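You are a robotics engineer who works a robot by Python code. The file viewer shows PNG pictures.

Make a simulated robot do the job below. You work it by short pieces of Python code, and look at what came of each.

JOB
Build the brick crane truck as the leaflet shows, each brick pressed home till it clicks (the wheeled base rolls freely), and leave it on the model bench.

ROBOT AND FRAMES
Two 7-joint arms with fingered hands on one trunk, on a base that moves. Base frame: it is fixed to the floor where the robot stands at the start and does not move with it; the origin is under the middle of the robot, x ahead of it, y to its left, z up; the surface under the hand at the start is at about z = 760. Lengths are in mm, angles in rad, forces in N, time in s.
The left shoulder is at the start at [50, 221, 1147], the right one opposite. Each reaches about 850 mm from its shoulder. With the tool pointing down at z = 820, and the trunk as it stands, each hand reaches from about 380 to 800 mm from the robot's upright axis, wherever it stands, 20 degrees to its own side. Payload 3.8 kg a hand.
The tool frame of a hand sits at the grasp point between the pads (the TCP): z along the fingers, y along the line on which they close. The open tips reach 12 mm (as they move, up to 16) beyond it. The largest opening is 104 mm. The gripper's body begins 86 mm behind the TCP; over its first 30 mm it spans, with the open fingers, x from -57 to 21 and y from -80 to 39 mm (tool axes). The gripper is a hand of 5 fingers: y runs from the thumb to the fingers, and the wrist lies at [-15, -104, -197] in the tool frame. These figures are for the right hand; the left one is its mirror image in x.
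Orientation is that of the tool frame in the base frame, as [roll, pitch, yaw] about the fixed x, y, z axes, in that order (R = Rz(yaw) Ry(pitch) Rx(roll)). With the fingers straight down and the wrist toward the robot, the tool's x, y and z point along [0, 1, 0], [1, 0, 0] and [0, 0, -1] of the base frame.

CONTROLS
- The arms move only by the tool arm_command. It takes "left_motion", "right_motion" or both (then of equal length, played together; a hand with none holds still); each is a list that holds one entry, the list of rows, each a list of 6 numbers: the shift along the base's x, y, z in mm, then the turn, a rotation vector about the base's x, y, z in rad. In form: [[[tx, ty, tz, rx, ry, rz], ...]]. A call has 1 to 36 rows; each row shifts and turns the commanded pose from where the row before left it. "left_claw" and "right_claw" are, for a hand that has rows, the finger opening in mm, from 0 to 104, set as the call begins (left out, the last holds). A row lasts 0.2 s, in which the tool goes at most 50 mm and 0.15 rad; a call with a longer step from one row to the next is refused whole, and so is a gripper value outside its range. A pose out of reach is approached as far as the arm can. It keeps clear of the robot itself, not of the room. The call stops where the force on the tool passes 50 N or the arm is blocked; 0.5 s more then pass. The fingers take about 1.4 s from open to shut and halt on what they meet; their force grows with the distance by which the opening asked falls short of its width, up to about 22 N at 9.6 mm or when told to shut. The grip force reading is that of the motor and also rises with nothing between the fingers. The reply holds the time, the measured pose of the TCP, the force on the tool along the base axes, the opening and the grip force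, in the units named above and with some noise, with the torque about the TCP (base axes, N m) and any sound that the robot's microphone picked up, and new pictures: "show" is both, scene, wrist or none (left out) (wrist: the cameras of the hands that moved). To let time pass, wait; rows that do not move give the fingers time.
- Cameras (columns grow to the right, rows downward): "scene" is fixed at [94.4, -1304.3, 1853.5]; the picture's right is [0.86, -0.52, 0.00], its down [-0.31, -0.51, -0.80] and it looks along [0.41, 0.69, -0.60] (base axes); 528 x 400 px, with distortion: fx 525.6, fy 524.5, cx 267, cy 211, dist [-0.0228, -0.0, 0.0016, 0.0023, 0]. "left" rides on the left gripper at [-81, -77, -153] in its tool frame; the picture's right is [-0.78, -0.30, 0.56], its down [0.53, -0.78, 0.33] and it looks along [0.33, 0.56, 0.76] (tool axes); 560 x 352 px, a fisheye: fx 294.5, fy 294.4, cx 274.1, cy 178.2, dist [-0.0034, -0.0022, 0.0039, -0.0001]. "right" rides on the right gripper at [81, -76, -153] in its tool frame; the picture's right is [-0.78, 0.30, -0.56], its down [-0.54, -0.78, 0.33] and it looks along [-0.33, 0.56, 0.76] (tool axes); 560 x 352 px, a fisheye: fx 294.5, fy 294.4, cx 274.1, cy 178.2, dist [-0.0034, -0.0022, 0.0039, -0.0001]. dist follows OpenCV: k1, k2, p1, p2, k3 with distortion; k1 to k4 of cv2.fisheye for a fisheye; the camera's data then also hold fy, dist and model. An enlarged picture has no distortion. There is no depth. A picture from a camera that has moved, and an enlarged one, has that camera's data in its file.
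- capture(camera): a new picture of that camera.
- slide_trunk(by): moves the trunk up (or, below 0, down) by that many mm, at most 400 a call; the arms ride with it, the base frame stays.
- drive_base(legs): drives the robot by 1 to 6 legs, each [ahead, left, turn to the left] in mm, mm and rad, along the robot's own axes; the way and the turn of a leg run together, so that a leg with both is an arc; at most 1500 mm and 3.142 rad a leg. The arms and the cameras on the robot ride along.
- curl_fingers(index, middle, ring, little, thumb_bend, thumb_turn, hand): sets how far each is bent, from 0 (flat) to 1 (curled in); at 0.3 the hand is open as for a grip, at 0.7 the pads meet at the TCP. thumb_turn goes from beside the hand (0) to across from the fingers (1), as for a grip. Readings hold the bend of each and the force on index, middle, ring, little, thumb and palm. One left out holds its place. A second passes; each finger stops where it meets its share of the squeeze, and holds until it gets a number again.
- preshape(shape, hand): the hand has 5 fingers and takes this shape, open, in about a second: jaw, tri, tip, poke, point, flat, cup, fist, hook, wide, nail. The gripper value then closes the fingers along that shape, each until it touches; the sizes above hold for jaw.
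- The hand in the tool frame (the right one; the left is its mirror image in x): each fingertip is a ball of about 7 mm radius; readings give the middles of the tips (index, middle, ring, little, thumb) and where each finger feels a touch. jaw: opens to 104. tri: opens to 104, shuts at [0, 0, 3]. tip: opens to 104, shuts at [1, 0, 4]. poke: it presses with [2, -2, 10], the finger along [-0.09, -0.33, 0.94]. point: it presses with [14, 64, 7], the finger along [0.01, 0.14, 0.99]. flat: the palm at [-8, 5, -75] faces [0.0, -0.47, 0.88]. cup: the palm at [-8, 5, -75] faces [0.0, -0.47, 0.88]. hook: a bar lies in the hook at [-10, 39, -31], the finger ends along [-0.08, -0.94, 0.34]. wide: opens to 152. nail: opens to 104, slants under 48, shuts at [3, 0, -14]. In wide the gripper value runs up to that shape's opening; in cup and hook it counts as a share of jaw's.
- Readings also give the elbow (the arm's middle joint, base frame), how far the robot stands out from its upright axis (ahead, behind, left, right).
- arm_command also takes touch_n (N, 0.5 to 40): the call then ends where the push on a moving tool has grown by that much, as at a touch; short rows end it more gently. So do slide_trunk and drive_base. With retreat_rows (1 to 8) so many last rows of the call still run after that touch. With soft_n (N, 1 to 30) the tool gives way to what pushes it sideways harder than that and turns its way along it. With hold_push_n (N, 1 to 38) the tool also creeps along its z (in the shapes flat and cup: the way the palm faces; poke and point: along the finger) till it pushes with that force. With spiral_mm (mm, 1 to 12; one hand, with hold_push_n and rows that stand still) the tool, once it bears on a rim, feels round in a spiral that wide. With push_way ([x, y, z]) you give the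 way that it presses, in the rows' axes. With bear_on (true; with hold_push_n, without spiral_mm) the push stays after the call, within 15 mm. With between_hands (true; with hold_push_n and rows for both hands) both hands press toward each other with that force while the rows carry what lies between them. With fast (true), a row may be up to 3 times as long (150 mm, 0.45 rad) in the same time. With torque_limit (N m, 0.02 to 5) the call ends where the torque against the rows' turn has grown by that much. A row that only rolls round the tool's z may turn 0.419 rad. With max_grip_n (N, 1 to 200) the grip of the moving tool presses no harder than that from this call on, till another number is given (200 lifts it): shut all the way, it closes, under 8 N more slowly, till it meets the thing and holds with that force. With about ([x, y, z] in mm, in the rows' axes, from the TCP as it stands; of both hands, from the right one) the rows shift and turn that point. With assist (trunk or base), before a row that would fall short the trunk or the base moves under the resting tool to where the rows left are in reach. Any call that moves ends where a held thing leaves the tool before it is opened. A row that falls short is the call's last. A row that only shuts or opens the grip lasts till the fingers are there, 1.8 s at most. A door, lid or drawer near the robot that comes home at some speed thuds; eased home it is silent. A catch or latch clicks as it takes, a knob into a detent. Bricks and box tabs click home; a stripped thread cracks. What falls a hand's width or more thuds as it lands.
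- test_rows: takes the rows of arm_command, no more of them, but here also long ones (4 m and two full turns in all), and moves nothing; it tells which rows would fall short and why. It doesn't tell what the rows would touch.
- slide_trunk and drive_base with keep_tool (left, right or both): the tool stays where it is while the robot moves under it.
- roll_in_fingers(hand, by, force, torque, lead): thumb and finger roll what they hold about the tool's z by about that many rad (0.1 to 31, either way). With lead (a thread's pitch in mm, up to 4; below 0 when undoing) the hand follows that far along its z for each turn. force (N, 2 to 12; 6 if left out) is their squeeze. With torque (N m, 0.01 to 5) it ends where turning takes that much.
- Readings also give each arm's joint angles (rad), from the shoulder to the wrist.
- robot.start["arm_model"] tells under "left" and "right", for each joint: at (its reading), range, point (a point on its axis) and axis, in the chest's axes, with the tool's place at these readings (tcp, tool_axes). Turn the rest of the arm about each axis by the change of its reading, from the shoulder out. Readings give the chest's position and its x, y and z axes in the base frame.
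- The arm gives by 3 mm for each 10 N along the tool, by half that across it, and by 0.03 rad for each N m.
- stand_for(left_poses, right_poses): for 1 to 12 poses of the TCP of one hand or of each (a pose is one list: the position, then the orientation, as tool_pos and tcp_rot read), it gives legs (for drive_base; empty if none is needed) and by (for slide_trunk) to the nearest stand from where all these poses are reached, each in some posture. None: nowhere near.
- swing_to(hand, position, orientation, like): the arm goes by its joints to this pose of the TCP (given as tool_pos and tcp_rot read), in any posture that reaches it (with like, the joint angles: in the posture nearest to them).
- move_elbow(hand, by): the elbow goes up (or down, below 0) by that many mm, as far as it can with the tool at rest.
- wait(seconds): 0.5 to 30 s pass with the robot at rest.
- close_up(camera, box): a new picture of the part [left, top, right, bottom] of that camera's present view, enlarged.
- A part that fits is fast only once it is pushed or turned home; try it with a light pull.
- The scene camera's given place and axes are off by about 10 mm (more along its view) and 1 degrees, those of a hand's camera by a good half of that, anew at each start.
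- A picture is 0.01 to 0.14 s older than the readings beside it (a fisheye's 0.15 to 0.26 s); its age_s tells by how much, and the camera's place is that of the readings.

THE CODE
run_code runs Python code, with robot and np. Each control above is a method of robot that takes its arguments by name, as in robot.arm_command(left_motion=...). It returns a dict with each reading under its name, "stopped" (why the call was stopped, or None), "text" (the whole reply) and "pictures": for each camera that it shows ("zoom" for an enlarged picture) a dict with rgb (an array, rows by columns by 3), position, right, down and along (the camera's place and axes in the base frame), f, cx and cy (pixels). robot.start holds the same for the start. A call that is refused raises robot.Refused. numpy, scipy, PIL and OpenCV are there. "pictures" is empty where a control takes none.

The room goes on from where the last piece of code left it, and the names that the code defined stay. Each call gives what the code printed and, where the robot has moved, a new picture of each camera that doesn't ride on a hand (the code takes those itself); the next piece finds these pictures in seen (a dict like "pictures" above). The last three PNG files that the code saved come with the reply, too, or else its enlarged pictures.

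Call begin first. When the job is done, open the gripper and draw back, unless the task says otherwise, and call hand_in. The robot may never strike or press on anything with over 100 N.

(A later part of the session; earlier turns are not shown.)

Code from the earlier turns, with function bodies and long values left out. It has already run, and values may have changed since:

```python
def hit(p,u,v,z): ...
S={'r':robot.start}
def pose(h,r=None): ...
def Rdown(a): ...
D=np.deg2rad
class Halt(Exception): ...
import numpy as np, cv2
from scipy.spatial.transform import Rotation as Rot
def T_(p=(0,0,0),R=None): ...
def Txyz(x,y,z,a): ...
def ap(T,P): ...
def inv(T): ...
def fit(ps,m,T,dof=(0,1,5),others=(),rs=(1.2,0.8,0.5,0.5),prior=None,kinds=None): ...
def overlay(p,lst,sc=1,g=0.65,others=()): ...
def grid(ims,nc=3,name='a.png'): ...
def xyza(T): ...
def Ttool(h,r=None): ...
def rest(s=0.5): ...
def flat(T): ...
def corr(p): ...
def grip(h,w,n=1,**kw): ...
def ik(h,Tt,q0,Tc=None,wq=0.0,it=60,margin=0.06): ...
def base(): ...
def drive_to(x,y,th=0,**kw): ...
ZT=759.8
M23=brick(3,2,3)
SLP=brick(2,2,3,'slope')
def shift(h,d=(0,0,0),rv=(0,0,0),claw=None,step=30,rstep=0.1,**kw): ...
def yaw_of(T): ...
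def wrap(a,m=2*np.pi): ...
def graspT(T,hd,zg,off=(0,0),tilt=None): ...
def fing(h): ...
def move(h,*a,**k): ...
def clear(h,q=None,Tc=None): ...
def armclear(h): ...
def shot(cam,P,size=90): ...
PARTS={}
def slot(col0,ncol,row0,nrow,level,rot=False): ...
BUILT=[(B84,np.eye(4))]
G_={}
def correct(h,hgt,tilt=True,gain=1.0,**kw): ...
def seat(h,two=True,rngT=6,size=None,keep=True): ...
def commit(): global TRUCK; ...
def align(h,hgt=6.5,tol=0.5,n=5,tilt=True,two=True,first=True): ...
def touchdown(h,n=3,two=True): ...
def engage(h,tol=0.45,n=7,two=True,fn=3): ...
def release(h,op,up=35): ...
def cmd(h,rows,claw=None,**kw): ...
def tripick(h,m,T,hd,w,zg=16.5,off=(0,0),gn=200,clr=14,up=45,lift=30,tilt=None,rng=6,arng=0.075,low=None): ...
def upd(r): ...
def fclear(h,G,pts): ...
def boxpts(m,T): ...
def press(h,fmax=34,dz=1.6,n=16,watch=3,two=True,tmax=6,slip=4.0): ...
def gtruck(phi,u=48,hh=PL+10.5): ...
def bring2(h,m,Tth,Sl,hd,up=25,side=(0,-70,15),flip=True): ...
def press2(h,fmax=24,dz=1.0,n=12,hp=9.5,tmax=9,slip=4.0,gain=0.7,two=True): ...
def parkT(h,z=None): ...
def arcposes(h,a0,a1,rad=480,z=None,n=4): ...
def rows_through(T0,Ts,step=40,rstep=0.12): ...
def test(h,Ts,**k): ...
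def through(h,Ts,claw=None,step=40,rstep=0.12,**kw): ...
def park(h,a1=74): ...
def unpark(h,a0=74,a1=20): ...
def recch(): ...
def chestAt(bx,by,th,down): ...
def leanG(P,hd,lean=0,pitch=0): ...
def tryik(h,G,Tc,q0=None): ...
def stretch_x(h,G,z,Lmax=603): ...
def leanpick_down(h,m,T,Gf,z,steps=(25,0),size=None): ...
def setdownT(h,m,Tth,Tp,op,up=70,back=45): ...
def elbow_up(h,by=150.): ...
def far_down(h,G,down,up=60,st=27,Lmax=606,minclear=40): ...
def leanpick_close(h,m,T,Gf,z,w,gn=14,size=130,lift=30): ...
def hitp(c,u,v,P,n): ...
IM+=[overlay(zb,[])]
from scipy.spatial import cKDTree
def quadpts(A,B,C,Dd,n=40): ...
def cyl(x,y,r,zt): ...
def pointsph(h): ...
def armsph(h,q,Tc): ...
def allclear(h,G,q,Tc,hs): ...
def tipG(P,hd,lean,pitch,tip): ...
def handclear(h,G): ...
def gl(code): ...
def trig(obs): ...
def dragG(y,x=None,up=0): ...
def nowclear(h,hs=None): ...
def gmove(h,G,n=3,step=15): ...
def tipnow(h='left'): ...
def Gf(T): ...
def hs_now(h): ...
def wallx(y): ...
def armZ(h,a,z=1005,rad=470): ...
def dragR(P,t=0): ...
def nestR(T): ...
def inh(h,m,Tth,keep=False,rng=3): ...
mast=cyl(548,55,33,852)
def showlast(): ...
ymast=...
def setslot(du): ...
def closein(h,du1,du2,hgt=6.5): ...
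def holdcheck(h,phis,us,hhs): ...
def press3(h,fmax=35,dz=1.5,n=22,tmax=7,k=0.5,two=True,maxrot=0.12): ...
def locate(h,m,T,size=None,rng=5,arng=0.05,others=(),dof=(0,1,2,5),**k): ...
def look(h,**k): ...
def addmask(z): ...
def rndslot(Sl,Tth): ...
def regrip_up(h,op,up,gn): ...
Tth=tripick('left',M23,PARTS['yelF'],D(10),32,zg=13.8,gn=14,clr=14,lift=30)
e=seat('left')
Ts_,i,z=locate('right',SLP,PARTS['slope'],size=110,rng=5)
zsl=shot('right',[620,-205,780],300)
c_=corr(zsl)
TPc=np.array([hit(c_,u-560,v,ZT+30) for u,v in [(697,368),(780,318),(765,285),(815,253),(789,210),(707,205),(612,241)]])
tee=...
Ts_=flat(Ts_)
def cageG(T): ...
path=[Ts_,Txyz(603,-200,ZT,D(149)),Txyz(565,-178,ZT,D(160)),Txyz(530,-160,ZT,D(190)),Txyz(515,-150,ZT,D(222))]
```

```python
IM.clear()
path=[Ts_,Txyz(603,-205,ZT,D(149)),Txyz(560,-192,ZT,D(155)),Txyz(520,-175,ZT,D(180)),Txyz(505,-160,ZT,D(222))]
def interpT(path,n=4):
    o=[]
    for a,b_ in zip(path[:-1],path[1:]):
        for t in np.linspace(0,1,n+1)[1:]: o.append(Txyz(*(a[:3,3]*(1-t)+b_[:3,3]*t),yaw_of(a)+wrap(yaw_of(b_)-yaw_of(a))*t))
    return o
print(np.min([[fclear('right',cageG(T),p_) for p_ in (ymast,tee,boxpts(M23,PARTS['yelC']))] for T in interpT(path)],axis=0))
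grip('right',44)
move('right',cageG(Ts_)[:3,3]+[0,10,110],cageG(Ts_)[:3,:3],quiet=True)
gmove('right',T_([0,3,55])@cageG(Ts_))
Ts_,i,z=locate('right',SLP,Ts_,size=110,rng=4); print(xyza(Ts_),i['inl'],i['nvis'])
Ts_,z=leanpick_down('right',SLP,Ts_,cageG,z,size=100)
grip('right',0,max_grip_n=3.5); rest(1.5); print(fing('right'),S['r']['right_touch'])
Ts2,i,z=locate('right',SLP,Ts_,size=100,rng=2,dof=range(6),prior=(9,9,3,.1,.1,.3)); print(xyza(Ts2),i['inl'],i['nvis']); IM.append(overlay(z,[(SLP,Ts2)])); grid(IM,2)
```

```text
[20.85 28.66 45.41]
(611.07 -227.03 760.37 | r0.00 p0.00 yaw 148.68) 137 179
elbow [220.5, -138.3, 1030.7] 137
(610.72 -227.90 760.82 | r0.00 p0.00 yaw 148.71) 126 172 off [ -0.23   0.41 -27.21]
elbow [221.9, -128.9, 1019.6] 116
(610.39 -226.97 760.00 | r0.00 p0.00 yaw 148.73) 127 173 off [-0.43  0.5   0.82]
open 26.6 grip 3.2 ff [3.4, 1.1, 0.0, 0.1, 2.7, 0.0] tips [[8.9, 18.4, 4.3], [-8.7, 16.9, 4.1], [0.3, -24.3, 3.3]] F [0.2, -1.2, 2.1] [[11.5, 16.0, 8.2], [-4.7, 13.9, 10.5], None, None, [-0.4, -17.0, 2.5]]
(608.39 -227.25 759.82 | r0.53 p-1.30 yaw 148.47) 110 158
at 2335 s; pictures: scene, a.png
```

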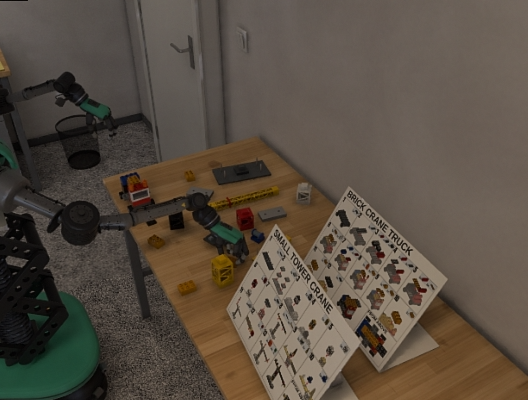

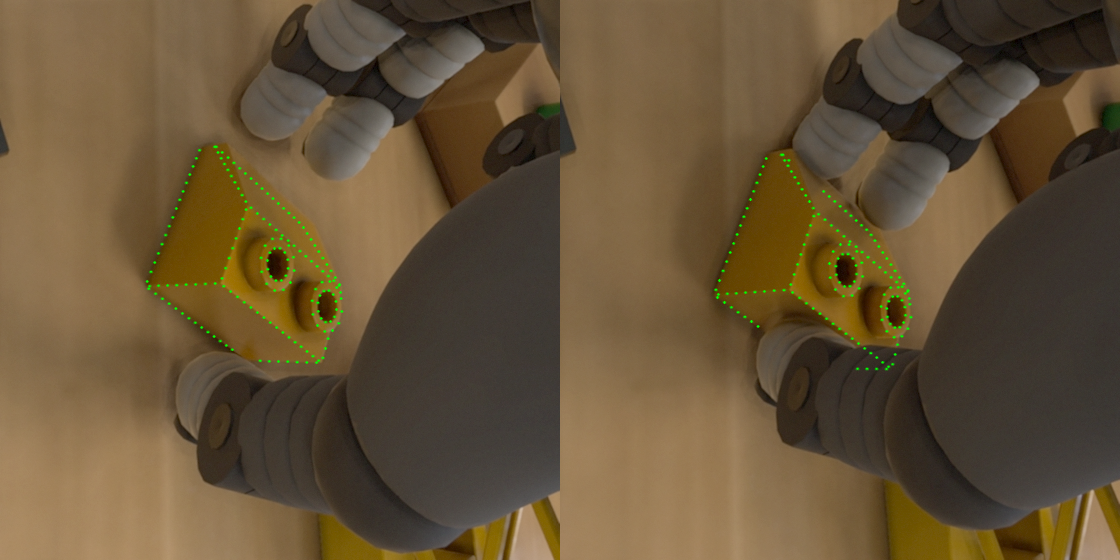

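```python
IM.clear()
rest(); Trel=inv(flat(Ts2))@Ttool('right'); Trel[2,3]=pose('right')[0][2]-ZT
path[0]=flat(Ts2); path[0][2,3]=ZT
for k in range(4):
    Ts=[T@Trel for T in interpT(path[k:k+2],n=4)]
    r=cmd('right',rows_through(Ttool('right'),Ts,step=5,rstep=0.04),touch_n=6); rest()
    Tg=Ttool('right')@inv(Trel); T,i,z=locate('right',SLP,flat(Tg),size=100,rng=3,arng=0.1); print(r['stopped'],xyza(T),i['inl'],i['nvis'],S['r']['right_mean force'],S['r']['right_finger forces'],round(armclear('right')))
    if r['stopped'] or i['inl']<0.45*i['nvis']: IM.append(overlay(z,[(SLP,T)])); grid(IM,1); raise Halt('drag')
grip('right',44); shift('right',[0,0,50],step=12); rest()
Ts_,i,z=locate('right',SLP,T,size=110,rng=3,arng=0.1); print(xyza(Ts_),i['inl'],i['nvis']); IM.append(overlay(z,[(SLP,Ts_)])); PARTS['slope']=Ts_; grid(IM,1)
```

```text
None (605.00 -206.66 759.99 | r0.00 p0.00 yaw 149.99) 102 156 [0.24, -0.9, 3.47] [4.2, 0.8, 0.1, 0.0, 2.6, 0.0] 125
None (562.33 -193.08 759.45 | r0.00 p0.00 yaw 156.73) 104 153 [0.95, 0.44, 2.66] [3.7, 1.0, 0.0, 0.0, 2.6, 0.1] 131
None (521.39 -175.78 759.60 | r0.00 p0.00 yaw -179.16) 98 157 [0.97, -1.16, 5.25] [6.5, 0.8, 0.1, 0.1, 2.8, 0.0] 136
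None (505.04 -157.98 760.16 | r0.00 p0.00 yaw -137.71) 104 153 [1.22, -1.32, 4.38] [5.7, 1.1, 0.1, 0.0, 3.0, 0.0] 137
(505.29 -158.64 758.12 | r0.00 p0.00 yaw -136.66) 128 178
at 2354 s; pictures: scene, a.png
```

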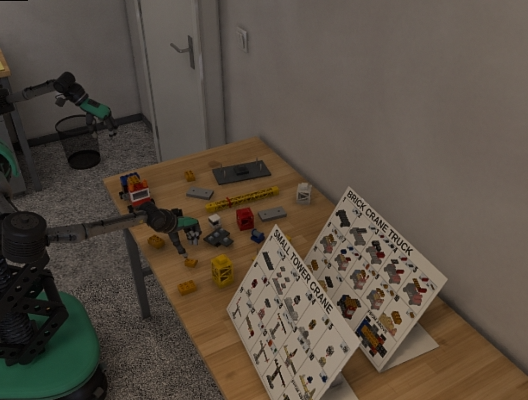

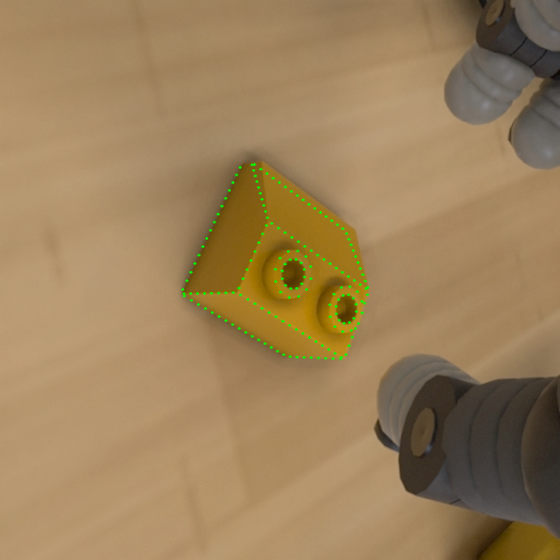

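```python
IM.clear()
shift('right',[0,0,50]); upd(robot.preshape(shape='tip',hand='right')); grip('right',46)
Ts_=flat(Ts_); Ts_[2,3]=ZT
G=graspT(Ts_,D(-46.7),13.8,(-2,0)); print([round(fclear('right',G,p_)) for p_ in (ymast,tee,mast,boxpts(M23,PARTS['yelC']))])
move('right',G[:3,3]+[0,0,100],G[:3,:3],quiet=True)
Tth=tripick('right',SLP,Ts_,D(-46.7),32,zg=13.6,off=(-2,0),gn=11,clr=14,lift=30,arng=0.05)
print(np.rad2deg(Rot.from_matrix(Tth[:3,:3]).as_euler('xyz'))); grid(IM,3)
```

```text
[45, 74, 131, 54]
seen (503.45 -157.48 759.82 | r0.00 p0.00 yaw -136.66) 96 164
seen (504.63 -157.94 760.61 | r0.00 p0.00 yaw -136.38) 84 163
to go [  0.74  -0.48 -23.14]
off by [-1.13  1.17 -0.36]
open 25.9 grip 11.2 ff [9.9, 0.0, 0.0, 0.1, 9.9, 0.0] tips [[0.6, 18.7, 4.1], [-6.9, -2.5, -58.8], [0.3, -21.7, 4.1]] F [-0.5, 1.0, -0.4]
open 25.9 grip 10.9 ff [9.8, 0.0, 0.1, 0.1, 9.9, 0.0] tips [[0.6, 18.7, 4.1], [-6.9, -2.5, -58.8], [0.3, -21.7, 4.1]] F [0.1, 0.0, -0.2] [[0.4, 14.0, 3.7], None, None, None, [0.8, -17.5, 4.1]]
held (505.50 -157.89 791.90 | r0.16 p0.38 yaw -136.67) | in tool [ 1.31 -0.5  14.54] 95 142 [0.094, 0.125, 0.177, 0.004, 0.004, 0.003]
[-179.96   -0.48 -179.82]
at 2370 s; pictures: scene, a.png
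```

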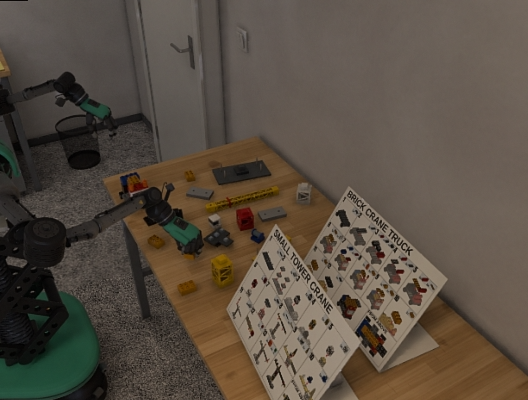

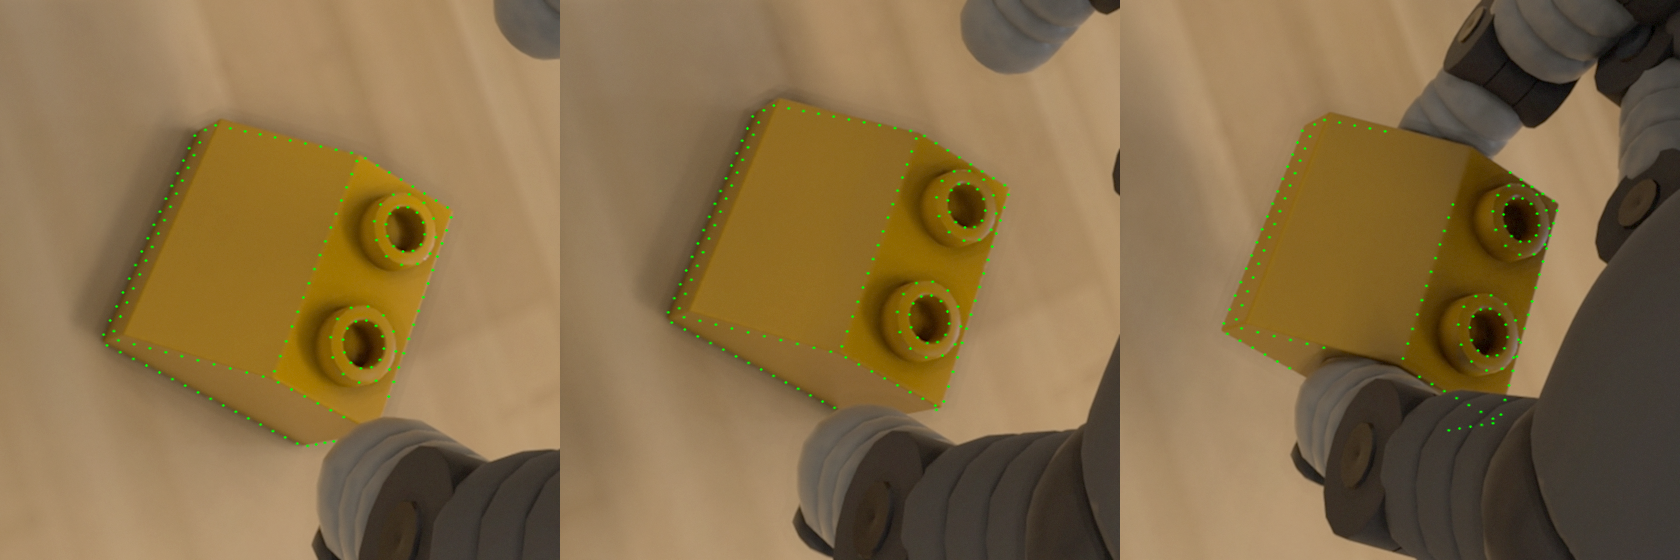

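```python
IM.clear()
P_=SLP['P'].copy(); toe=P_[(P_[:,0]<-15.5)][:,2].max(); print(toe,SLP.get('boxes'))
def settoe(tn):
    Q=P_.copy(); Tn=SLP['Tn'].copy(); H_=SLP['H']
    for j,p in enumerate(P_):
        if p[0]<-0.01 and p[2]>0.01:
            top=H_+(toe-H_)*(-p[0]/15.7); new=H_+(tn-H_)*(-p[0]/15.7); Q[j,2]=p[2]*new/top
            if abs(Tn[j,0])>0.2 and abs(Tn[j,2])>0.2: v=np.array([15.7,0,H_-tn]); Tn[j]=v/np.linalg.norm(v)
    return Q,Tn
rest(); z=shot('right',ap(Ttool('right')@Tth,[0,0,10]),75)
for tn in (4.5,5.5,6.35,7.2):
    m2=dict(SLP); m2['P'],m2['Tn']=settoe(tn); T,i=fit([z],m2,z['Tt']@Tth,dof=range(6),rs=(1,0.7,0.5),prior=(9,9,3,.1,.1,.3)); print(tn,i['inl'],i['nvis'],(inv(z['Tt'])@T)[:3,3])
SLP['P'],SLP['Tn']=settoe(6.35); Tth=inh('right',SLP,Tth,keep=True,rng=1.5); grid(IM,1)
```

```text
3.4 [(array([  0. , -15.7,   0. ]), array([15.7 , 15.7 , 19.05])), (array([ -1.96, -15.7 ,   0.  ]), array([ 0. , 15.7, 17.1])), (array([ -3.93, -15.7 ,   0.  ]), array([ 0.  , 15.7 , 15.14])), (array([ -5.89, -15.7 ,   0.  ]), array([ 0.  , 15.7 , 13.18])), (array([ -7.85, -15.7 ,   0.  ]), array([ 0.  , 15.7 , 11.23])), (array([ -9.81, -15.7 ,   0.  ]), array([ 0.  , 15.7 ,  9.27])), (array([-11.78, -15.7 ,   0.  ]), array([ 0.  , 15.7 ,  7.31])), (array([-13.74, -15.7 ,   0.  ]), array([ 0.  , 15.7 ,  5.36])), (array([-15.7, -15.7,   0. ]), array([ 0. , 15.7,  3.4]))]
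4.5 95 142 [ 1.3  -0.45 14.58]
5.5 102 142 [ 1.22 -0.33 14.73]
6.35 119 142 [ 1.38 -0.49 14.42]
7.2 108 141 [ 1.27 -0.47 14.57]
in tool [ 1.39 -0.46 14.5 ] deg [-179.7   -0.5 -180. ] 118 142 [9.7, 0.0, 0.0, 0.0, 9.9, 0.0] 25.9
at 2371 s; pictures: scene, a.png
```

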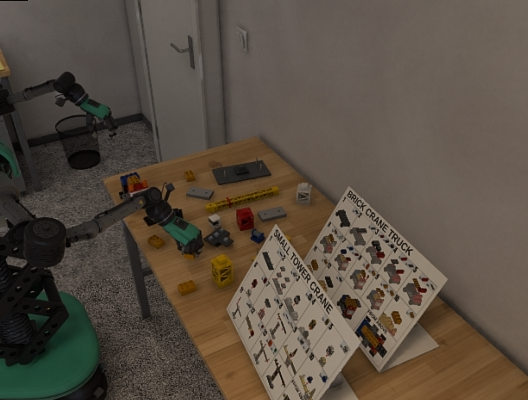

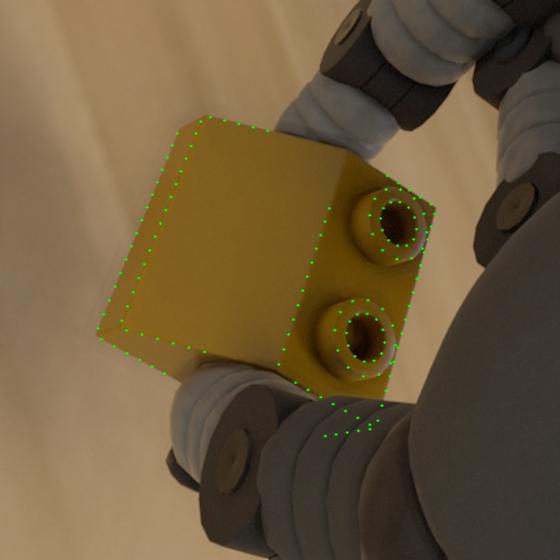

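```python
IM.clear()
through('right',[T_([490,-130,870],Rdown(D(-35))),T_([470,20,915],Rdown(D(-10))),T_([472,200,922],Rdown(0))],step=35)
Tth=inh('right',SLP,Tth,rng=2)
if S['r']['right_opening']<20: raise Halt('lost')
bring2('right',SLP,Tth,T_([-8,0,0])@slot(1,2,1,2,8),0,up=22,side=(0,0,38),flip=False)
e=look('right',rng=3,rngT=5); print(G_['slot']); grid(IM,2)
```

```text
in tool [ 1.57 -0.61 14.24] deg [-180.    -0.4 -179.7] 113 142 [9.7, 0.0, 0.1, 0.0, 9.8, 0.0] 25.8
[right] t=2379.6 p=[472.7 278.4 874.9] rpy=[-3.14, 0.002, 1.568] F=[0.1, -0.7, 0.0] open=25.9 grip=11.4
{'leaf': (424, 'elbow'), 'wall': (549, 'hand'), 'tall': (17, 'hand'), 'bench': (175, 'elbow')} [1.145, 0.429, -1.19, 1.916, 0.482, -1.648, 1.225]
err u,v,h [ 2.78 -0.31 15.11] deg [-1.87  1.43  0.13] | truck (471.84 242.24 786.42 | r-0.13 p0.08 yaw -90.82) r0:643/884 r1:105/137 l0:960/1352 l1:102/130
[[  1.     0.     0.   -39.9 ]
 [  0.     1.     0.     0.  ]
 [  0.     0.     1.    57.16]
 [  0.     0.     0.     1.  ]]
at 2380 s; pictures: scene, a.png
```

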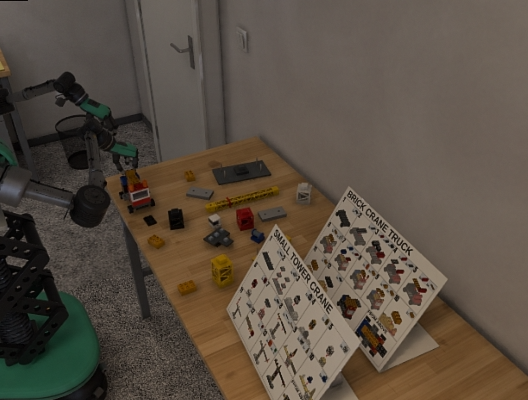

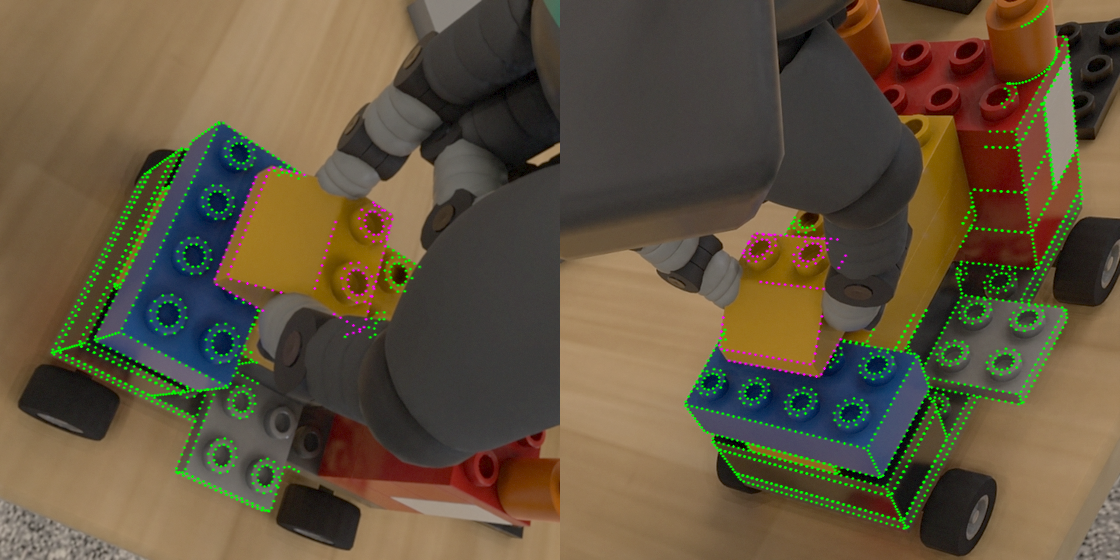

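```python
IM.clear()
if closein('right',5,3):
    grip('right',0,max_grip_n=200); rest(0.8); e=look('right',rng=0,rngT=2,keep=False); print(G_['Tth'][:3,3],S['r']['right_touch'])
    if max(abs(e[0]),abs(e[1]))<0.6: print(press2('right',dz=1.2,n=14,hp=10,fmax=20,gain=0.5))
    e=look('right',rng=0,rngT=2,keep=False)
print(S['r']['right_touch']); showlast()
```

```text
err u,v,h [-2.13 -0.3  14.76] deg [-1.93  1.31  0.01] | truck (471.82 242.28 786.42 | r-0.12 p0.09 yaw -90.82) r0:633/885 r1:106/136 l0:971/1358 l1:106/130
poor: err u,v,h [0.61 0.1  6.71] deg [ 0.35 -0.09  0.75] | truck (470.94 244.11 786.00 | r-0.12 p0.06 yaw -90.84) r0:659/891 r1:105/136 l0:877/1190 l1:48/125
poor: err u,v,h [0.46 0.2  6.43] deg [ 0.51 -0.28  0.99] | truck (470.91 244.04 785.93 | r-0.13 p0.06 yaw -90.84) r0:654/891 r1:105/135 l0:861/1194 l1:52/127
Traceback (most recent call last):
  File "code238", line 2, in <module>
    if closein('right',5,3):
       ~~~~~~~^^^^^^^^^^^^^
  File "code211", line 3, in closein
    setslot(du1); e=look(h,keep=False,rng=2,rngT=2); correct(h,8); e=look(h,keep=False,rng=2,rngT=2)
                                                                     ~~~~^^^^^^^^^^^^^^^^^^^^^^^^^^^
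  File "code219", line 7, in look
    if G_['m'] is not RND: return _look1(h,**k)
                                  ~~~~~~^^^^^^^
  File "code93", line 17, in look
    grid(IM,2); G_.update(sv); raise Halt('poor fit')
                               ^^^^^^^^^^^^^^^^^^^^^^
Halt: poor fit
at 2382 s; pictures: scene, a.png
```

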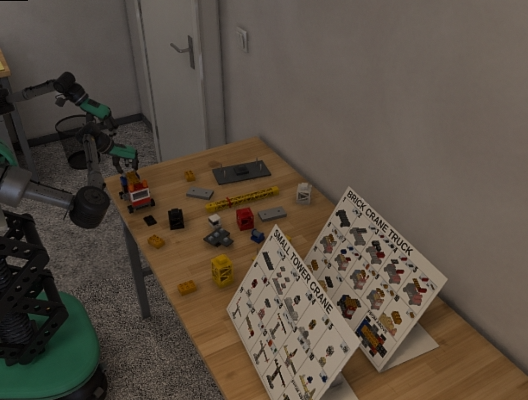

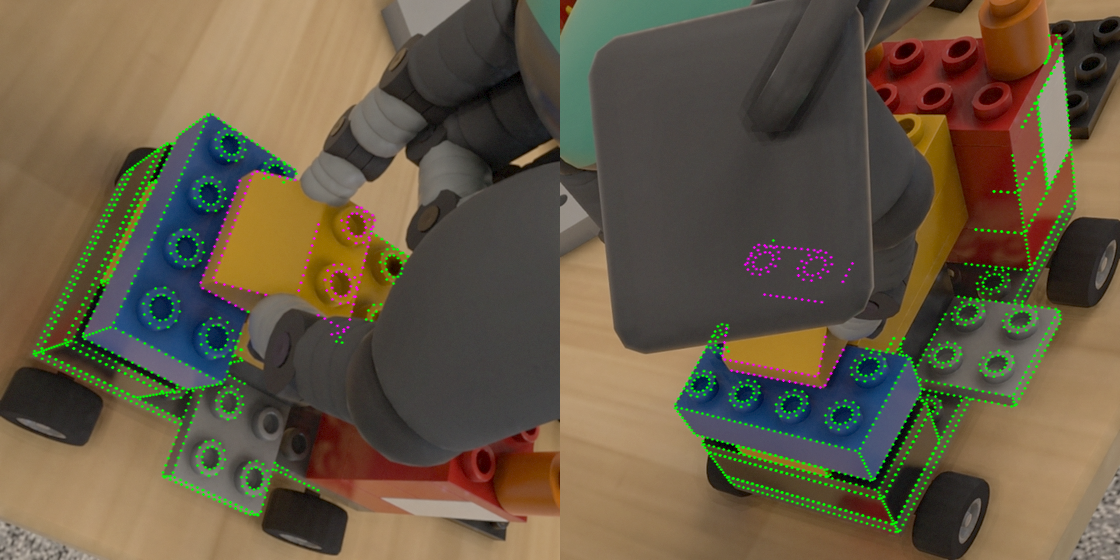

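```python
IM.clear()
GV=G_['TT']@gtruck(D(-35),-165,75); print(GV[:3,3]); 
shift('left',[0,30,0]); gmove('left',GV,n=4,step=20)
e=look('right',rng=3,rngT=4,keep=False)
setslot(3); print(G_['slot'][:3,3])
e=align('right',hgt=6.5,first=False,tol=0.45); e=touchdown('right'); ok=engage('right'); print('engaged',ok)
if ok:
    grip('right',0,max_grip_n=200); rest(0.8); e=look('right',rng=0,rngT=2,keep=False); print(G_['Tth'][:3,3],S['r']['right_touch'])
    if max(abs(e[0]),abs(e[1]))<0.6: print(press2('right',dz=1.2,n=14,hp=10,fmax=20,gain=0.5))
    e=look('right',rng=0,rngT=2,keep=False)
print(S['r']['right_touch']); showlast()
```

```text
[474.22 409.38 864.45]
err u,v,h [-0.62 -0.01  6.37] deg [0.31 0.01 0.22] | truck (470.91 244.16 785.93 | r-0.10 p0.17 yaw -90.87) r0:659/904 r1:109/134 l0:834/1191 l1:100/129
[-31.9    0.    57.16]
err u,v,h [-3.63 -0.04  6.4 ] deg [ 0.28 -0.01  0.18] | truck (470.91 244.16 785.95 | r-0.09 p0.17 yaw -90.88) r0:649/904 r1:108/134 l0:840/1194 l1:102/131
err u,v,h [-0.39  0.01  6.89] deg [ 0.45 -0.31  1.7 ] | truck (472.67 243.13 786.38 | r-0.07 p0.15 yaw -90.85) r0:681/943 r1:104/135 l0:895/1275 l1:101/129
err u,v,h [ 0.09 -0.66  5.62] deg [ 0.19 -0.05 -0.1 ] | truck (472.85 244.18 785.42 | r-0.05 p0.20 yaw -90.89) r0:665/903 r1:104/135 l0:907/1256 l1:106/128
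err u,v,h [-0.5  -0.35  7.09] deg [ 0.07  0.06 -0.66] | truck (470.93 243.54 784.92 | r-0.04 p0.15 yaw -90.85) r0:656/897 r1:107/135 l0:886/1245 l1:103/129
err u,v,h [0.03 0.79 6.57] deg [-0.27 -0.1   0.16] | truck (472.32 243.20 785.70 | r-0.09 p0.17 yaw -90.88) r0:654/909 r1:104/135 l0:903/1283 l1:108/127
[right] t=2397.5 p=[473.4 273.  864.9] rpy=[3.12, 0.015, 1.543] F=[-0.3, -0.1, 0.0] open=25.2 grip=11.2 STOP:stopped in row 9 None
err u,v,h [-0.21  0.09  3.63] deg [-0.22  1.52  0.21] | truck (472.27 241.66 785.47 | r-0.11 p0.14 yaw -90.56) r0:656/894 r1:104/135 l0:867/1202 l1:102/131
[-0.68, -0.35, 1.17]
engaged True
poor: err u,v,h [-0.35 -0.1   3.88] deg [-0.55  2.05 -0.45] | truck (473.10 243.18 785.63 | r-0.09 p0.05 yaw -89.81) r0:645/901 r1:94/130 l0:517/1199 l1:80/125
err u,v,h [-0.27  0.05  3.65] deg [-0.42  1.95 -0.33] | truck (471.83 242.59 785.51 | r-0.10 p0.15 yaw -92.04) r0:672/917 r1:106/133 l0:897/1254 l1:106/127
[ 3.64  0.41 18.29] [[-0.5, 15.6, 3.6], None, None, None, [1.4, -14.7, 2.5]]
[473.4, 273.1, 864.9] [-0.8, -0.19, 2.97] [20.1, 0.1, 0.1, 0.0, 21.0, 0.1] None None
err u,v,h [-0.26  0.06  3.62] deg [-0.41  2.01 -0.11] | truck (471.90 242.41 785.50 | r-0.09 p0.15 yaw -92.04) r0:666/913 r1:101/134 l0:906/1250 l1:103/127
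   in tool [ 3.42  0.43 18.2 ]
[473.5, 273.2, 864.7] [-0.68, 0.18, 3.79] [20.2, 0.0, 0.1, 0.0, 21.1, 0.1] None None
err u,v,h [-0.2   0.09  3.47] deg [-0.3   1.53  0.01] | truck (471.84 242.38 785.47 | r-0.12 p0.15 yaw -92.07) r0:660/914 r1:103/134 l0:891/1240 l1:102/127
   in tool [ 3.24  0.45 18.14]
[471.5, 272.8, 864.7] [-0.22, 0.2, 6.19] [20.4, 0.1, 0.1, 0.0, 20.9, 0.0] None None
err u,v,h [-0.04  0.18  3.08] deg [-0.28  1.48  0.31] | truck (472.41 244.10 785.35 | r-0.01 p0.05 yaw -92.07) r0:664/909 r1:109/132 l0:863/1224 l1:100/126
   in tool [ 2.77  0.65 18.29]
[471.5, 272.9, 864.7] [-0.87, 0.24, 6.36] [20.1, 0.0, 0.1, 0.0, 21.3, 0.0] None None
err u,v,h [-0.09  0.14  3.11] deg [-0.35  1.58  0.28] | truck (472.32 244.13 785.42 | r-0.01 p0.05 yaw -92.07) r0:672/912 r1:107/133 l0:868/1220 l1:101/126
   in tool [ 2.82  0.54 18.17]
[471.7, 274.8, 863.8] [-0.26, -0.32, 7.66] [21.1, 0.0, 0.1, 0.0, 21.2, 0.0] None None
err u,v,h [-0.09  0.15  2.96] deg [-0.23  1.84  0.33] | truck (471.73 245.75 785.75 | r-0.09 p0.09 yaw -92.06) r0:675/909 r1:107/133 l0:835/1179 l1:107/129
   in tool [ 2.84  0.61 17.97]
[473.2, 273.5, 864.1] [-0.5, 0.42, 9.37] [21.2, 0.1, 0.0, 0.0, 21.8, 0.0] None None
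err u,v,h [-0.04  0.16  2.76] deg [-0.14  2.15  0.43] | truck (471.78 244.56 784.74 | r-0.12 p0.10 yaw -92.09) r0:666/908 r1:106/134 l0:853/1218 l1:101/128
   in tool [ 2.91  0.59 17.79]
[472.2, 273.9, 861.9] [-1.65, 0.07, 9.55] [20.8, 0.0, 0.0, 0.0, 22.4, 0.1] None None
err u,v,h [-0.06  0.16  1.61] deg [-0.29  2.07  0.38] | truck (470.34 244.40 784.42 | r-0.11 p0.09 yaw -92.06) r0:662/898 r1:108/134 l0:834/1154 l1:97/128
   in tool [ 2.88  0.49 17.78]
[471.6, 273.1, 861.1] [-1.06, 0.39, 9.72] [21.1, 0.1, 0.0, 0.1, 21.9, 0.0] None None
err u,v,h [-0.05  0.32  0.21] deg [0.08 2.34 0.66] | truck (471.67 243.91 786.06 | r-0.12 p0.06 yaw -92.07) r0:666/909 r1:103/122 l0:825/1158 l1:99/122
   in tool [ 2.8   0.75 18.03]
  NOTE ['heard: click']
[471.7, 273.5, 860.7] [-1.7, 0.07, 10.96] [20.8, 0.0, 0.0, 0.1, 22.4, 0.0] click None
True
err u,v,h [ 0.01  0.34 -0.14] deg [0.14 1.56 0.63] | truck (471.70 244.14 785.90 | r-0.23 p0.08 yaw -92.03) r0:660/906 r1:111/133 l0:822/1130 l1:105/129
[[0.5, 15.8, 4.0], None, None, None, [-0.3, -15.4, 3.7]]
at 2414 s; pictures: scene, a.png
```

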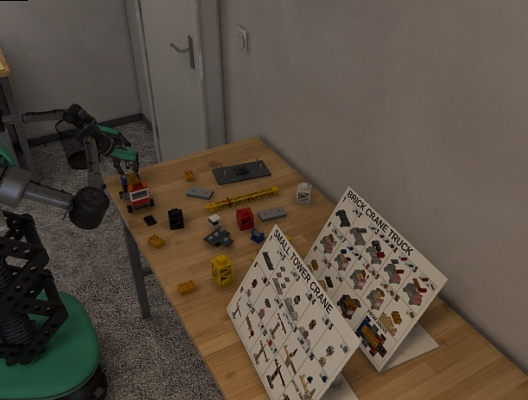

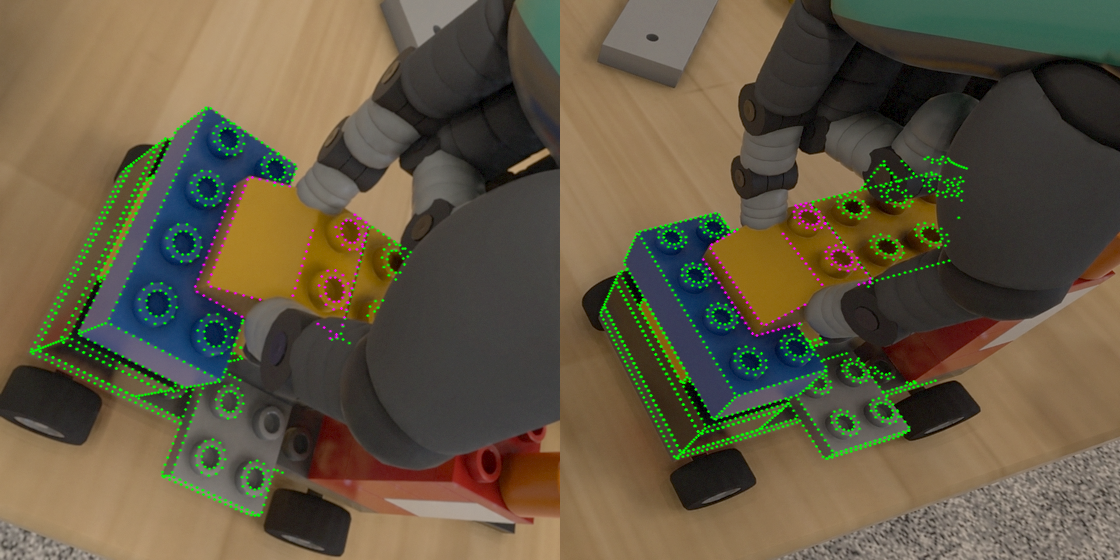

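```python
IM.clear()
release('right',44,up=50); e=seat('right',size=110)
if abs(e[2])<0.6: commit()
print(len(BUILT))
move('right',[465,130,945],Rdown(0),quiet=True); move('right',[420,50,965],Rdown(D(35)),quiet=True)
shift('left',[0,20,60]); move('left',[560,380,940],Rdown(D(-5)),quiet=True,claw=46)
G=graspT(PARTS['yelB'],D(-10),13.5); print(test('left',[T_([0,0,100])@G,G]))
grid(IM,2)
```

```text
seat u,v,h [ 0.1   0.29 -0.25] deg [0.   0.68 0.41] | truck (470.86 244.61 786.48 | r-0.09 p0.01 yaw -92.09) r0:883/1207 r1:136/165 l0:1292/1725 l1:125/159
17
(8, 'every row is in reach')
at 2428 s; pictures: scene, a.png
```

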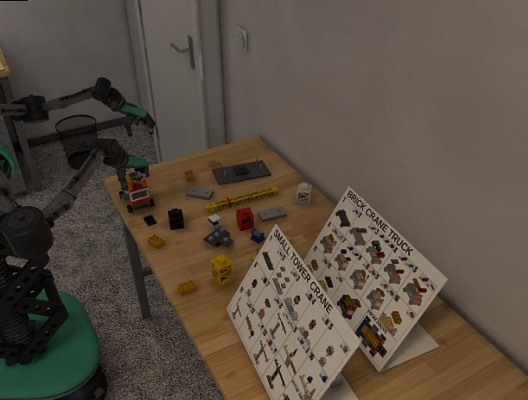

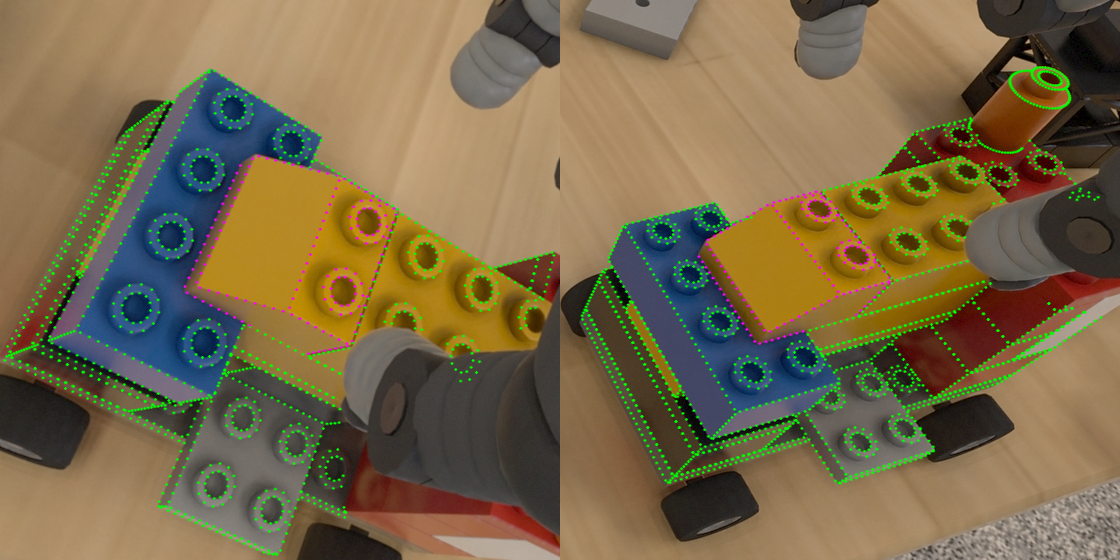

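```python
IM.clear()
Tth=tripick('left',M23,PARTS['yelB'],D(-10),32,zg=13.3,off=(7,0),gn=11,clr=14,lift=30)
shift('left',[-20,0,60]); 
through('left',[T_([600,290,915],Rdown(D(-5)))],step=35); Tth=inh('left',M23,Tth,rng=3)
bring2('left',M23,Tth,slot(4,3,1,2,11),0,up=18,side=(25,15,25))
e=look('left',rng=4,rngT=5); print(G_['Tth'][:3,3]); grid(IM[-3:],3)
```

```text
seen (700.08 286.85 759.78 | r0.00 p0.00 yaw 79.83) 264 281
seen (699.61 286.08 758.77 | r0.00 p0.00 yaw 79.80) 246 271
to go [ -1.64  -0.95 -25.98]
  NOTE ['left hand out of reach, approached as far as the arm can: row 1 (row 1: the arm is stretched; short by 7.0 mm and 0.0 rad)']
Traceback (most recent call last):
  File "code72", line 14, in tripick
    r=rel(h,z['Tt'],G,touch_n=4)
  File "code29", line 7, in rel
    return shift(h,d,rv,**kw)
  File "code28", line 12, in shift
    r=cmd(h,[list(d/n)+list(rv/n)]*n,claw,**kw)
  File "code72", line 9, in cmd
    if any('short' in l for l in ex): raise Halt(ex)
                                      ^^^^^^^^^^^^^^
Halt: ['left hand out of reach, approached as far as the arm can: row 1 (row 1: the arm is stretched; short by 7.0 mm and 0.0 rad)']
at 2434 s; pictures: scene, 4014_zoom.png, 4017_zoom.png
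```

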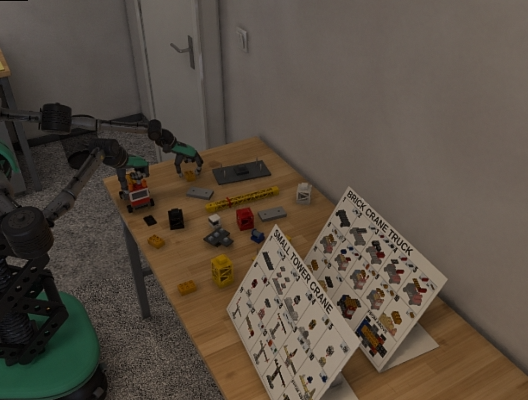

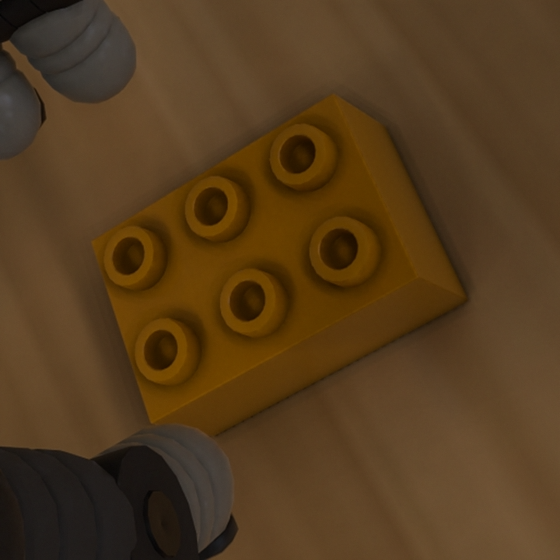

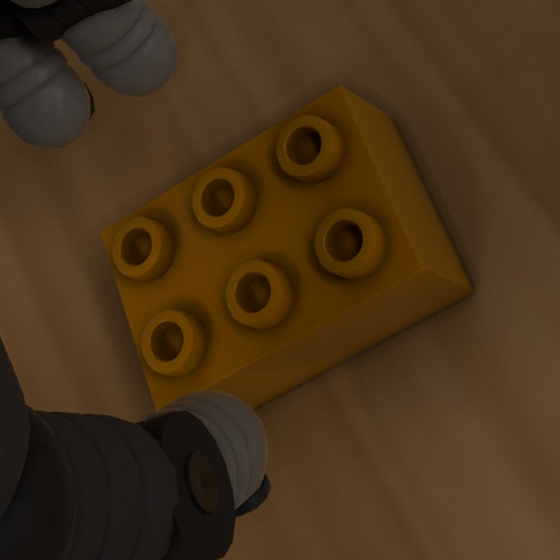

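```python
IM.clear()
shift('left',[-3,0,45],step=12); rest()
b=base(); drive_to(b[0]+32,b[1],b[2]); move('right',[420,50,965],Rdown(D(35)),quiet=True)
Tth=tripick('left',M23,PARTS['yelB'],D(-10),32,zg=13.3,off=(7,0),gn=11,clr=14,lift=30)
shift('left',[-20,0,60]); 
through('left',[T_([600,290,915],Rdown(D(-5)))],step=35); Tth=inh('left',M23,Tth,rng=3)
bring2('left',M23,Tth,slot(4,3,1,2,11),0,up=20,side=(25,15,25))
e=look('left',rng=4,rngT=6); print(G_['Tth'][:3,3]); grid(IM[-3:],3)
```

```text
drive [3.1, 275.1, 0.009] None [793.0, 361.0, 349.0, 578.0]
seen (699.63 286.55 759.27 | r0.00 p0.00 yaw 79.77) 260 276
seen (701.61 286.99 758.83 | r0.00 p0.00 yaw 79.85) 249 279
to go [ -0.33  -0.29 -23.77]
off by [-1.44  0.55  0.54]
open 26.0 grip 10.8 ff [6.3, 4.9, 0.1, 0.0, 11.8, 0.0] tips [[-9.4, 18.8, 4.5], [8.7, 19.6, 3.2], [-0.3, -22.8, 3.2]] F [0.2, -0.2, 0.9]
open 25.9 grip 10.8 ff [6.3, 5.0, 0.0, 0.1, 11.1, 0.0] tips [[-9.4, 18.8, 4.5], [8.4, 18.2, 3.0], [0.3, -23.0, 3.0]] F [0.2, 0.3, 0.1] [[-9.2, 13.7, 4.0], [8.7, 15.2, 3.7], None, None, [-0.4, -17.1, 2.8]]
held (702.25 286.76 788.55 | r-0.13 p-0.28 yaw 77.85) | in tool [-6.42 -1.48 12.65] 215 270 [0.075, 0.085, 0.125, 0.002, 0.002, 0.001]
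in tool [-6.36 -1.33 12.76] deg [179.8   0.2   1.8] 242 270 [6.2, 4.8, 0.1, 0.1, 11.0, 0.0] 25.9
[left] t=2455.1 p=[470.3 227.8 897.4] rpy=[-3.138, -0.001, 1.561] F=[0.2, -0.1, -0.1] open=24.4 grip=11.0
{'leaf': (588, 'hand'), 'wall': (551, 'hand'), 'tall': (40, 'hand'), 'bench': (200, 'elbow')} [1.29, 0.318, -1.316, 1.934, 0.571, -1.723, 1.37]
err u,v,h [-1.55 -3.01 23.2 ] deg [-0.77  1.14 -1.36] | truck (471.48 244.15 784.29 | r-0.26 p-0.18 yaw -92.03) l0:1077/1434 l1:196/233 r0:1154/1632 r1:164/194
[-5.77 -1.95 13.16]
at 2456 s; pictures: scene, a.png
```

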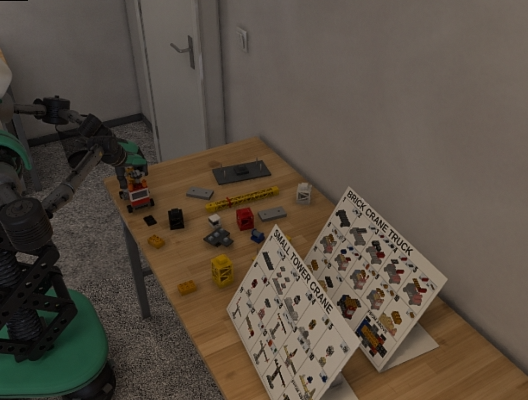

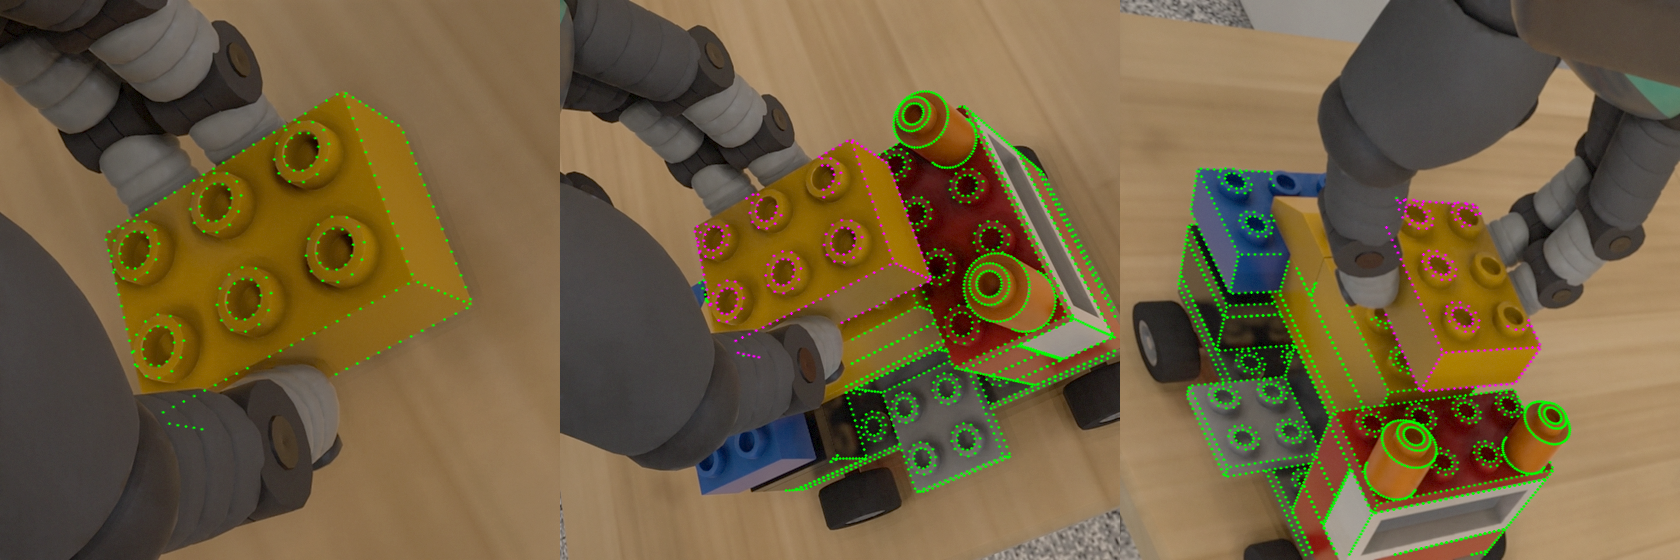

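```python
IM.clear()
def place(h,press_fn,h1=16):
    correct(h,h1); e=look(h,keep=False,rng=2,rngT=2); correct(h,8)
    e=align(h,hgt=6.3,first=False,tol=0.45,n=4); e=touchdown(h); ok=engage(h); print('engaged',ok,G_['Tth'][:3,3])
    if not ok: return False
    if press_fn is None: return True
    grip(h,0,max_grip_n=200); rest(0.8); e=look(h,rng=0,rngT=2,keep=False)
    if max(abs(e[0]),abs(e[1]))>0.7: return False
    ok=press_fn(); print('click',ok); e=look(h,rng=0,rngT=2,keep=False); return ok
place('left',lambda: press2('left',dz=1.2,n=14,hp=9.5,fmax=21,gain=0.5)); showlast()
```

```text
err u,v,h [ 1.37  0.07 15.83] deg [0.43 0.66 1.35] | truck (471.59 244.19 784.01 | r-0.26 p-0.21 yaw -92.03) l0:995/1334 l1:212/243 r0:1140/1633 r1:155/196
err u,v,h [-0.03 -0.46  8.16] deg [0.18 0.24 0.34] | truck (472.43 243.96 785.60 | r-0.20 p-0.22 yaw -92.03) l0:993/1297 l1:212/250 r0:1104/1575 r1:169/212
err u,v,h [ 0.02 -0.06  6.37] deg [-0.01 -0.16 -0.24] | truck (472.03 244.80 785.26 | r-0.27 p-0.13 yaw -92.04) l0:963/1292 l1:216/258 r0:1077/1570 r1:154/208
[left] t=2461.0 p=[474.8 227.8 877.5] rpy=[-3.141, 0.035, 1.561] F=[-0.8, 0.4, 0.9] open=24.7 grip=11.0 STOP:stopped in row 9 None
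err u,v,h [0.03 0.14 3.4 ] deg [-0.52 -0.3  -0.08] | truck (472.36 243.99 785.51 | r-0.22 p-0.16 yaw -92.06) l0:972/1283 l1:203/250 r0:1090/1546 r1:168/225
[-1.2, 0.03, 1.49]
engaged True [-6.55 -2.2  13.06]
err u,v,h [0.02 0.21 3.44] deg [-0.17 -0.6   0.09] | truck (472.36 244.36 785.60 | r-0.23 p-0.16 yaw -92.04) l0:971/1282 l1:208/257 r0:1126/1553 r1:160/215
[475.0, 227.5, 877.5] [-0.78, -0.07, 0.59] [12.2, 9.8, 0.0, 0.0, 22.6, 0.0] None None
err u,v,h [0.03 0.19 3.42] deg [-0.18 -0.56  0.14] | truck (472.58 244.07 785.60 | r-0.22 p-0.17 yaw -91.82) l0:984/1283 l1:204/258 r0:1093/1546 r1:161/217
   in tool [-6.2  -1.99 12.89]
[475.0, 227.3, 877.1] [-0.67, -0.53, 4.38] [12.2, 10.2, 0.1, 0.0, 23.2, 0.1] None None
err u,v,h [0.03 0.16 3.15] deg [-0.12 -0.02  0.12] | truck (472.56 243.87 785.52 | r-0.24 p-0.17 yaw -91.82) l0:994/1288 l1:216/257 r0:1093/1549 r1:171/217
   in tool [-6.09 -2.01 12.77]
[474.0, 227.4, 877.9] [-0.84, 0.43, 5.94] [12.1, 10.2, 0.0, 0.1, 23.2, 0.0] None None
err u,v,h [-0.01  0.25  2.87] deg [-0.02  0.18 -0.01] | truck (472.36 243.25 784.74 | r-0.25 p-0.14 yaw -91.85) l0:995/1289 l1:209/255 r0:1076/1551 r1:169/220
   in tool [-5.96 -2.05 12.64]
[474.0, 227.0, 877.8] [-1.19, -0.02, 5.95] [12.1, 10.3, 0.0, 0.0, 23.2, 0.0] None None
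err u,v,h [0.01 0.23 2.84] deg [-0.03  0.23 -0.01] | truck (472.28 242.95 784.70 | r-0.25 p-0.14 yaw -91.85) l0:982/1285 l1:205/254 r0:1100/1554 r1:170/221
   in tool [-5.95 -2.06 12.62]
[474.0, 227.9, 877.6] [-0.22, 0.08, 8.33] [12.3, 10.6, 0.0, 0.1, 23.1, 0.0] None None
err u,v,h [0.02 0.21 2.72] deg [0.08 0.29 0.01] | truck (471.55 244.72 785.62 | r-0.25 p-0.12 yaw -91.83) l0:995/1284 l1:203/253 r0:1109/1550 r1:166/219
   in tool [-5.94 -2.03 12.53]
[473.8, 227.0, 876.2] [-0.64, -0.45, 9.69] [12.1, 10.7, 0.0, 0.0, 23.7, 0.0] None None
err u,v,h [0.06 0.09 2.63] deg [-0.19  0.64 -0.28] | truck (471.54 244.30 785.68 | r-0.26 p-0.14 yaw -91.83) l0:967/1288 l1:217/255 r0:1102/1543 r1:164/220
   in tool [-5.96 -2.2  12.15]
[473.0, 227.2, 876.0] [0.41, -0.13, 9.74] [12.8, 11.2, 0.1, 0.0, 23.7, 0.0] None None
err u,v,h [0.1  0.05 2.59] deg [-0.14  0.69 -0.31] | truck (472.76 244.54 785.90 | r-0.24 p-0.12 yaw -91.83) l0:969/1288 l1:208/248 r0:1098/1539 r1:151/214
   in tool [-5.99 -2.11 12.06]
[474.5, 226.7, 873.5] [-0.6, -0.66, 8.73] [12.5, 10.5, 0.1, 0.0, 23.7, 0.0] None None
err u,v,h [-0.    0.19  0.08] deg [-0.07  0.59 -0.1 ] | truck (472.80 244.44 785.20 | r-0.21 p-0.12 yaw -91.83) l0:978/1249 l1:205/260 r0:1120/1535 r1:162/217
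   in tool [-6.12 -2.04 12.27]
  NOTE ['heard: click']
[473.8, 228.4, 873.9] [0.48, 0.39, 11.07] [13.1, 10.9, 0.1, 0.0, 23.5, 0.0] click None
click True
err u,v,h [ 0.04  0.14 -0.03] deg [ 0.03  0.12 -0.14] | truck (472.76 244.49 785.27 | r-0.21 p-0.08 yaw -91.84) l0:984/1275 l1:207/260 r0:1120/1547 r1:161/216
at 2476 s; pictures: scene, a.png
```

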